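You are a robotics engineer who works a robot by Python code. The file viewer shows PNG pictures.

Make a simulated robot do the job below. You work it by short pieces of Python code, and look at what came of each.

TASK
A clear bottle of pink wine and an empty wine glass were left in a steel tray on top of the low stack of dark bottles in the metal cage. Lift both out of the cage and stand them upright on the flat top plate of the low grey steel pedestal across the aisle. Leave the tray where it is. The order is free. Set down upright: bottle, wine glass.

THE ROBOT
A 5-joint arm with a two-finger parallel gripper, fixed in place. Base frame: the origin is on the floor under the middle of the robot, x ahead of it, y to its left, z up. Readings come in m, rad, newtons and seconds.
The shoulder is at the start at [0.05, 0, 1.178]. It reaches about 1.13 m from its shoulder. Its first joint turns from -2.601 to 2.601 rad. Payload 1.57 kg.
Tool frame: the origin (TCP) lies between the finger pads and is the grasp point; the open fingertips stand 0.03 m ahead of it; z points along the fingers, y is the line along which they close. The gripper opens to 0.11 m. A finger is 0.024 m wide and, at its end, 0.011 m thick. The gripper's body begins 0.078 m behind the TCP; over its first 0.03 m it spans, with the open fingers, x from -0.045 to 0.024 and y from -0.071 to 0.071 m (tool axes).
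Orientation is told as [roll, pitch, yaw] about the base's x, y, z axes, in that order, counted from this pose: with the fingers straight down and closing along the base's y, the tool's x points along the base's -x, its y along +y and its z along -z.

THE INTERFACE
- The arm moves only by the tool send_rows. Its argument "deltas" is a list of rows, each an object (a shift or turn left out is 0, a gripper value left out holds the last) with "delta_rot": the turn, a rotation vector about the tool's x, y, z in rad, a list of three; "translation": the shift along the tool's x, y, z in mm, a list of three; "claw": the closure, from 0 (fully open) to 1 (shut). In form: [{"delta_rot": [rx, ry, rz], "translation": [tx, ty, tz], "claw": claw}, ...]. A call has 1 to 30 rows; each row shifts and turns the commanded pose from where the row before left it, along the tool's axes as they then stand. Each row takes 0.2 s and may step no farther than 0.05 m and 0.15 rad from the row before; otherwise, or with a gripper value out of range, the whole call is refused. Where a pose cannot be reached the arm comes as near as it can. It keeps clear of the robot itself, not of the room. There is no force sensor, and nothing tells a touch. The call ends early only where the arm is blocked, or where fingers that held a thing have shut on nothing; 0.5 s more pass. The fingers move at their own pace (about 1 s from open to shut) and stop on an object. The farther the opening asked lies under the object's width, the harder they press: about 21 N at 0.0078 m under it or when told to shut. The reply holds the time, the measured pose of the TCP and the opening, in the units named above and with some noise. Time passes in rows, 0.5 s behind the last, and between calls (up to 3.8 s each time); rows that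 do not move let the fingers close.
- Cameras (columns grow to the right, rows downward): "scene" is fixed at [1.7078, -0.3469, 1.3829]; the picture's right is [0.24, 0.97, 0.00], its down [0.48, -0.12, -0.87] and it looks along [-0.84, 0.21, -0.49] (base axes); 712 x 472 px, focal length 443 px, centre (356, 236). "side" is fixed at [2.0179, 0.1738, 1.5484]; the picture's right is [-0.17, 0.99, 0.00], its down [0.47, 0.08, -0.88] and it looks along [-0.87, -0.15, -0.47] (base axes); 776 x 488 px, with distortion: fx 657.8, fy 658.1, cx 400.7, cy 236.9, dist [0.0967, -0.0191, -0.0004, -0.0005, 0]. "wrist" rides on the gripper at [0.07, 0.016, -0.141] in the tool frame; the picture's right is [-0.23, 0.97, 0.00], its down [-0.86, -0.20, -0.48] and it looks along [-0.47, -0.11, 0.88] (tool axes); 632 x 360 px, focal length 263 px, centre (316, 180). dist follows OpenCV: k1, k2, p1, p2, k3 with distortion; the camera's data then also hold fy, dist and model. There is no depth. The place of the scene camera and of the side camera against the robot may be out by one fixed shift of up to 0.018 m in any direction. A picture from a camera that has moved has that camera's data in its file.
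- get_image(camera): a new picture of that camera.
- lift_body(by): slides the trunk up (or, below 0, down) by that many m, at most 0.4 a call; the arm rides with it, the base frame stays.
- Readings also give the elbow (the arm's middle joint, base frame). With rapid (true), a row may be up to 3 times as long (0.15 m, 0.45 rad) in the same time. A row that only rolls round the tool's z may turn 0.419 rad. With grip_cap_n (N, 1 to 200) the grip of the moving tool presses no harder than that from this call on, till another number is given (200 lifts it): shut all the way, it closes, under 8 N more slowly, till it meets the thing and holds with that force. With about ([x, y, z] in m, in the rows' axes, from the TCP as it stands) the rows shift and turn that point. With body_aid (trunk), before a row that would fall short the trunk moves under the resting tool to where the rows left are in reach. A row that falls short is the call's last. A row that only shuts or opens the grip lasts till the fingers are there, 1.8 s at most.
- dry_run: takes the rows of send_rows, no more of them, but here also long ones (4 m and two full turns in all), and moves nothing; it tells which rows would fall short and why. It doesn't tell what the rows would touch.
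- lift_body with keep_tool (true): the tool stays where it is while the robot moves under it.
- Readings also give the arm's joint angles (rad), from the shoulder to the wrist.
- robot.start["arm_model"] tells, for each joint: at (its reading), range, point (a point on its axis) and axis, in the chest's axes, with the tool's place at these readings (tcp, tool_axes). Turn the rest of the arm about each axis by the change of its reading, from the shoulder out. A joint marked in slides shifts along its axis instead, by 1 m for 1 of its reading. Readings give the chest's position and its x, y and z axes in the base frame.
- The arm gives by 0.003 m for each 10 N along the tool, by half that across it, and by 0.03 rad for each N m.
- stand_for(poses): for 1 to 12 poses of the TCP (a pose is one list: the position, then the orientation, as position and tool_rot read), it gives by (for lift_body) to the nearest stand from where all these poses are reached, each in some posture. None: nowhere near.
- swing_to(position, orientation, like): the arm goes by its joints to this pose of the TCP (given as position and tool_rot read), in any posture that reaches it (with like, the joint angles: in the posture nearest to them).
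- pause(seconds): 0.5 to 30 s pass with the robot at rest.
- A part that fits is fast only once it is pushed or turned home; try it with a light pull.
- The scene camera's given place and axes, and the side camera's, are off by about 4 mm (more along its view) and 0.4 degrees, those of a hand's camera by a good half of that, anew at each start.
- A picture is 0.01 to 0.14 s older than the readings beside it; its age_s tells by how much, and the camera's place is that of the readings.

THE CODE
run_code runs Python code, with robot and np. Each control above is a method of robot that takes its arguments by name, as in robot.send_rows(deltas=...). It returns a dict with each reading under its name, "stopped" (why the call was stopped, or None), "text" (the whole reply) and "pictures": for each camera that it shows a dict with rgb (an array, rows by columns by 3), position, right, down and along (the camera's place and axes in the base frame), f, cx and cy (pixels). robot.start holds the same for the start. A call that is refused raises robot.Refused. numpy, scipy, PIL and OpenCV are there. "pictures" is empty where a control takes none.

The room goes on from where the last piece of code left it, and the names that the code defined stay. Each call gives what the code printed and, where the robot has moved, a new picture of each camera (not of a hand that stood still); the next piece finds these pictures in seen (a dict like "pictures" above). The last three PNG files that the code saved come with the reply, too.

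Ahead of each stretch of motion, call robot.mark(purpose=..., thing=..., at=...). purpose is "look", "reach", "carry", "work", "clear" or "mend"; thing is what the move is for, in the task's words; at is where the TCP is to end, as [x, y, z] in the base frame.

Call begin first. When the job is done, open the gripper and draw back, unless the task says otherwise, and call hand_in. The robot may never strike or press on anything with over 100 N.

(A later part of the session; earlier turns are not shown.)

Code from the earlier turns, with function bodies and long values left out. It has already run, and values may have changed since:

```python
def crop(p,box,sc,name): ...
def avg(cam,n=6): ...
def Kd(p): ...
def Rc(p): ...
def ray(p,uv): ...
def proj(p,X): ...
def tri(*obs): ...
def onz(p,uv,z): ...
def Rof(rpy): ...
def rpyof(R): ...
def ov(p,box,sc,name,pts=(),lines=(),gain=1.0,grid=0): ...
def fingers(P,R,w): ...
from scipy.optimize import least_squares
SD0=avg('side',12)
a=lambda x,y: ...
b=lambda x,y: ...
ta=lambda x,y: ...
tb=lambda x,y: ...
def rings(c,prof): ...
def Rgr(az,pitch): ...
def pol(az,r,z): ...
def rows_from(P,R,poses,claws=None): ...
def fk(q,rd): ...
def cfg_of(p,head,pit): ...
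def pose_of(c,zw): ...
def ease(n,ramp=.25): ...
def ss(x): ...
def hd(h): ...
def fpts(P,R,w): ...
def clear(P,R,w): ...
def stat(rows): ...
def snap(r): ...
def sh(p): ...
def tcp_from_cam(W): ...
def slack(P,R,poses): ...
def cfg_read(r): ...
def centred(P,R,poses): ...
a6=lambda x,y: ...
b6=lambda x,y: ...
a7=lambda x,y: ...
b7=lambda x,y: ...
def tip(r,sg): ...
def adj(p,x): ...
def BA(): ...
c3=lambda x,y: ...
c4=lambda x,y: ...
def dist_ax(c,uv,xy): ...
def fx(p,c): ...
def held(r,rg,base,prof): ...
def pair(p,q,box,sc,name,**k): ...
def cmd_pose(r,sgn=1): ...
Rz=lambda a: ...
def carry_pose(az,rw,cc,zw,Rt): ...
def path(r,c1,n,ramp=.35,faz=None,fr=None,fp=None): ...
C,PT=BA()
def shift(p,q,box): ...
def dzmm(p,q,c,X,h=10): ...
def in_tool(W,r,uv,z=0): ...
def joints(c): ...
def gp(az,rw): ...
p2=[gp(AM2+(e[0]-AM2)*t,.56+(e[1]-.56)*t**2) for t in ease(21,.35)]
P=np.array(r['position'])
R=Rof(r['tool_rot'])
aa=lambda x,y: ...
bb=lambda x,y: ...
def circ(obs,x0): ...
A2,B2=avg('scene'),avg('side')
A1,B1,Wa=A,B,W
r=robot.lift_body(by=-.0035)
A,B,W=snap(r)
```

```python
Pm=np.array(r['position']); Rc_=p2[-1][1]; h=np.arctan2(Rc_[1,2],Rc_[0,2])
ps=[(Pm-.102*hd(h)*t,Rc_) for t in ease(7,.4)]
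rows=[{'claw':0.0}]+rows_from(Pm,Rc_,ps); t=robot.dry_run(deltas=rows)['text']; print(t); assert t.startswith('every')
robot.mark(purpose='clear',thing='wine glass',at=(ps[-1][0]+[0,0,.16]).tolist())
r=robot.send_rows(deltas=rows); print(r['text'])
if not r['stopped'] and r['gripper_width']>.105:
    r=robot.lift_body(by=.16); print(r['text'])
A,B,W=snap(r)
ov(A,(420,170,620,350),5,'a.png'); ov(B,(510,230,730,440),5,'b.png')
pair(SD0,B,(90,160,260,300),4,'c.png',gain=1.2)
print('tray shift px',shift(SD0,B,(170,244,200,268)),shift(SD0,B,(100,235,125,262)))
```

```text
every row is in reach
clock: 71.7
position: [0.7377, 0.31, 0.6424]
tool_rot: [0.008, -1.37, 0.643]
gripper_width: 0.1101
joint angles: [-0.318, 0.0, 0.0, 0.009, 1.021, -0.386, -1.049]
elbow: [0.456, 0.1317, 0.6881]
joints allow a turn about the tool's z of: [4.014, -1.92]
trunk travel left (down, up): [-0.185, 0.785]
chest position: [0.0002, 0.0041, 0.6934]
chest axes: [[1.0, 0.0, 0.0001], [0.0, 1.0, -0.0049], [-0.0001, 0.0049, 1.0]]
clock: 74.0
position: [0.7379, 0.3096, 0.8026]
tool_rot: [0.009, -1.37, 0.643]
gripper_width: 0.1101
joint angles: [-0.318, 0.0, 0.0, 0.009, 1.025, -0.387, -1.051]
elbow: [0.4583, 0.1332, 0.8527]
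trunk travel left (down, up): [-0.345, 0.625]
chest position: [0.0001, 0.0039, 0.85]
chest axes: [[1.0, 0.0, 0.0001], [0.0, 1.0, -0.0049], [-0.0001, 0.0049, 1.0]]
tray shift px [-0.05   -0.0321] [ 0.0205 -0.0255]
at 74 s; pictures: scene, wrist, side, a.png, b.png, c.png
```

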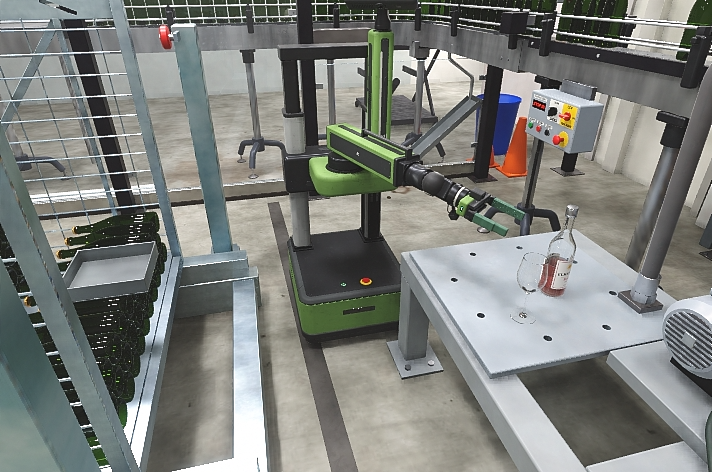

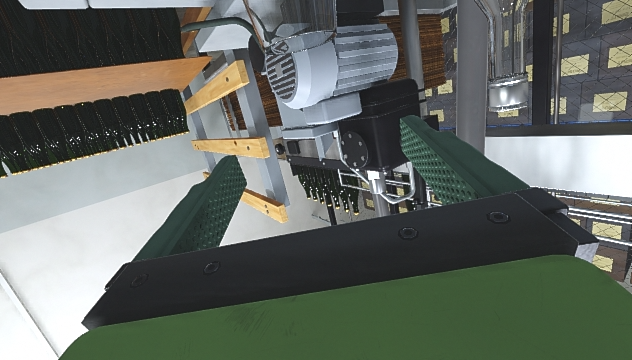

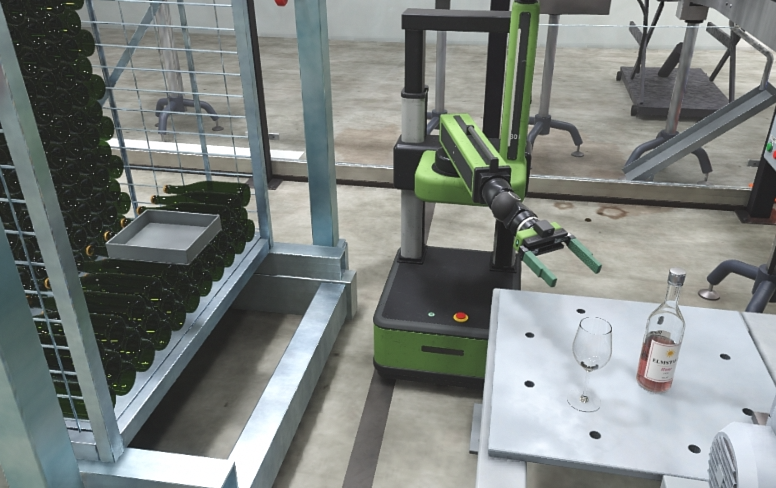

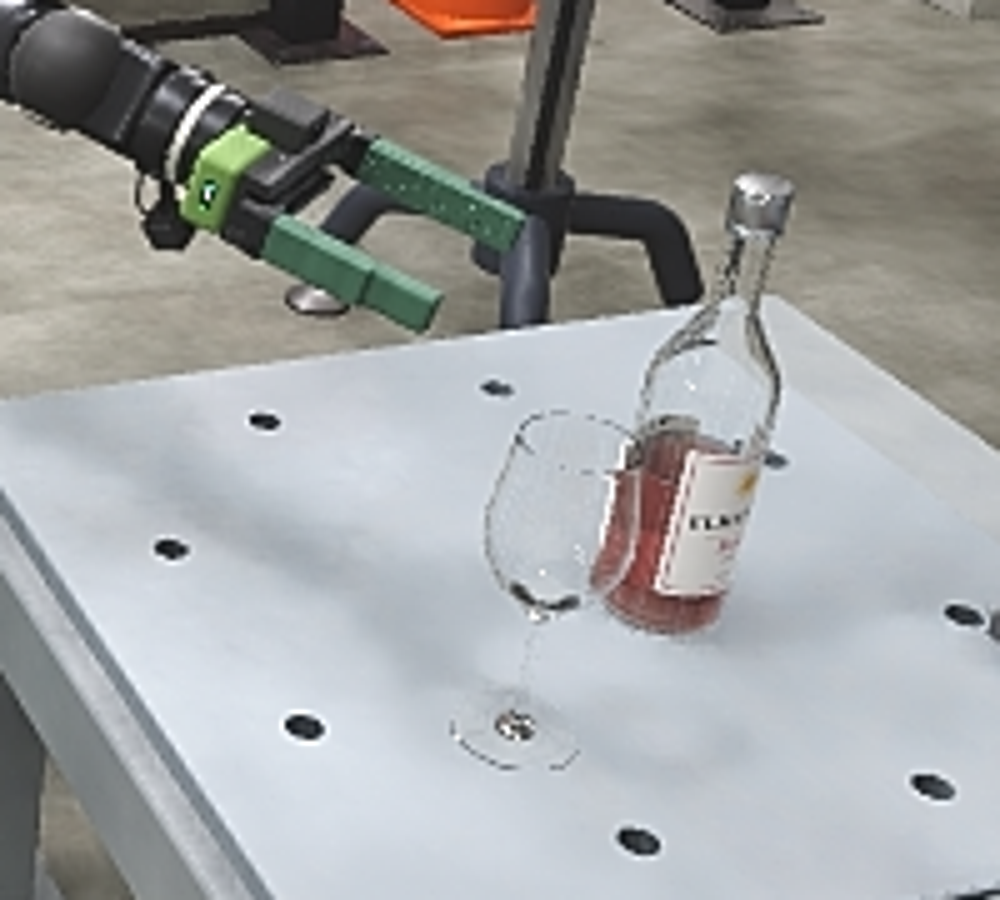

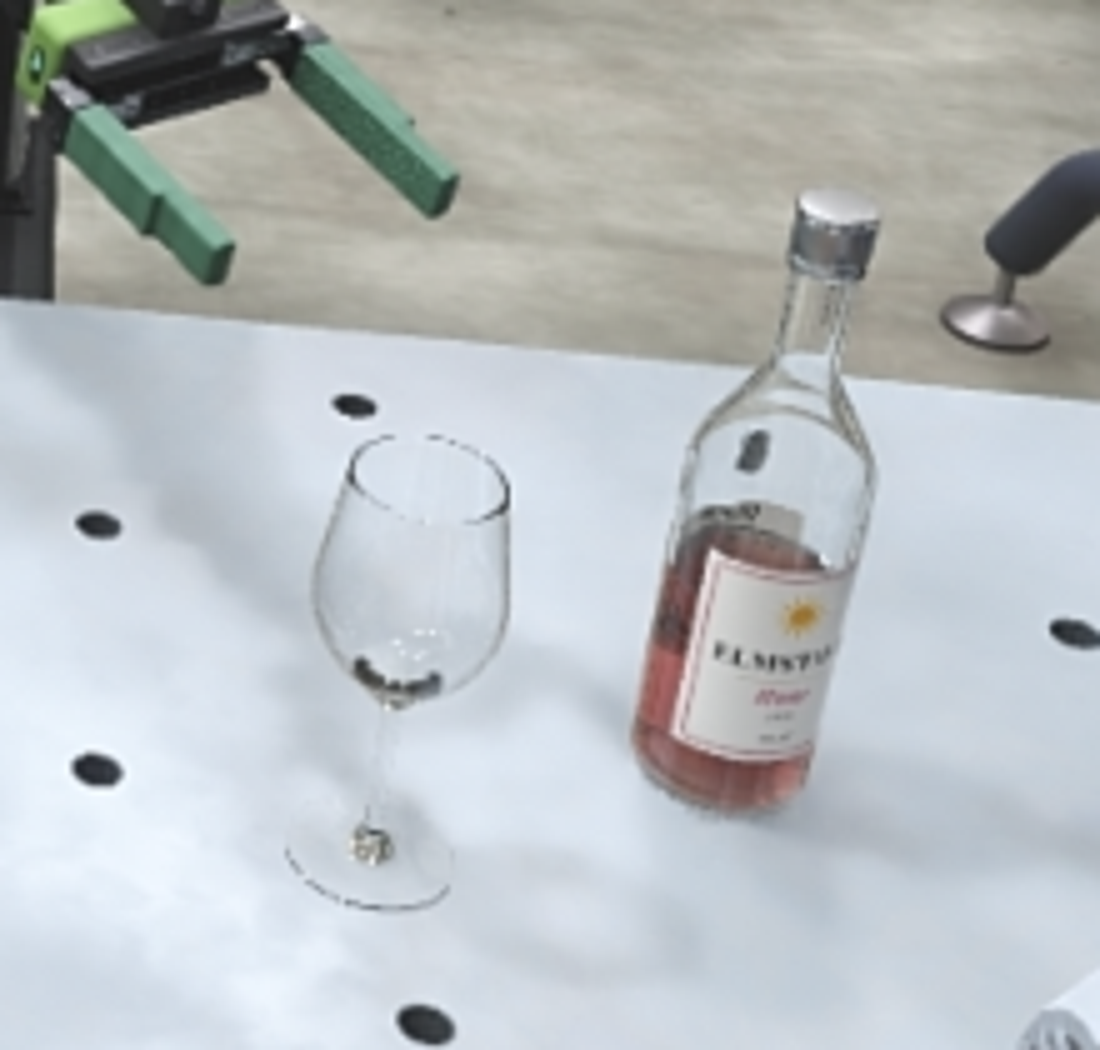

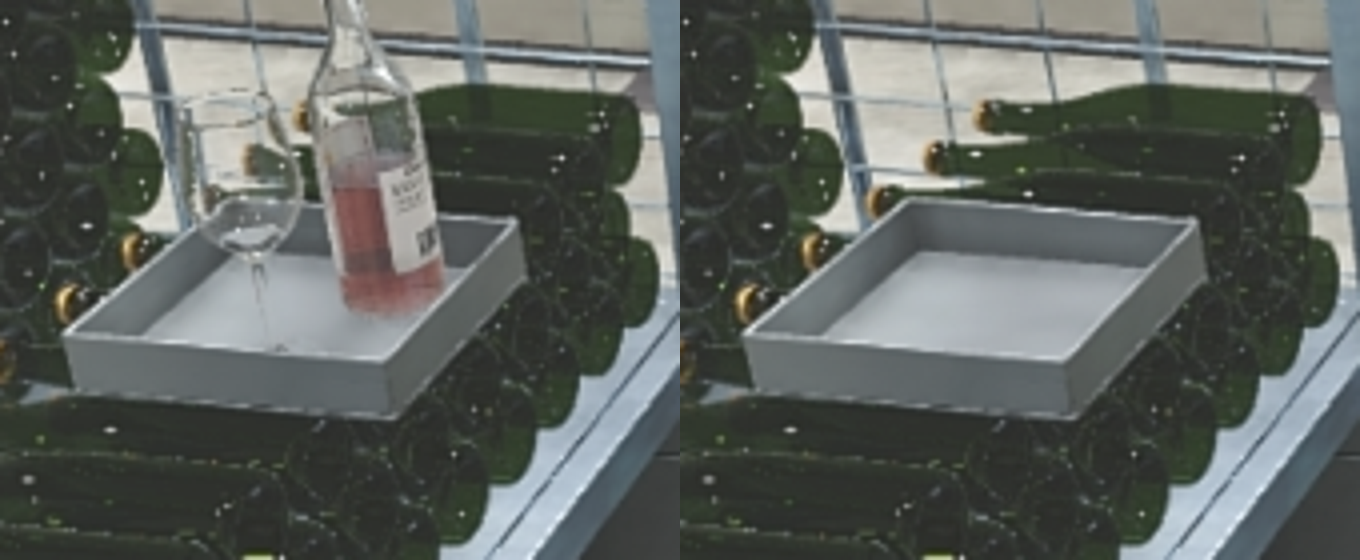

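Request:
hand_in()

```text
Handed in.
```

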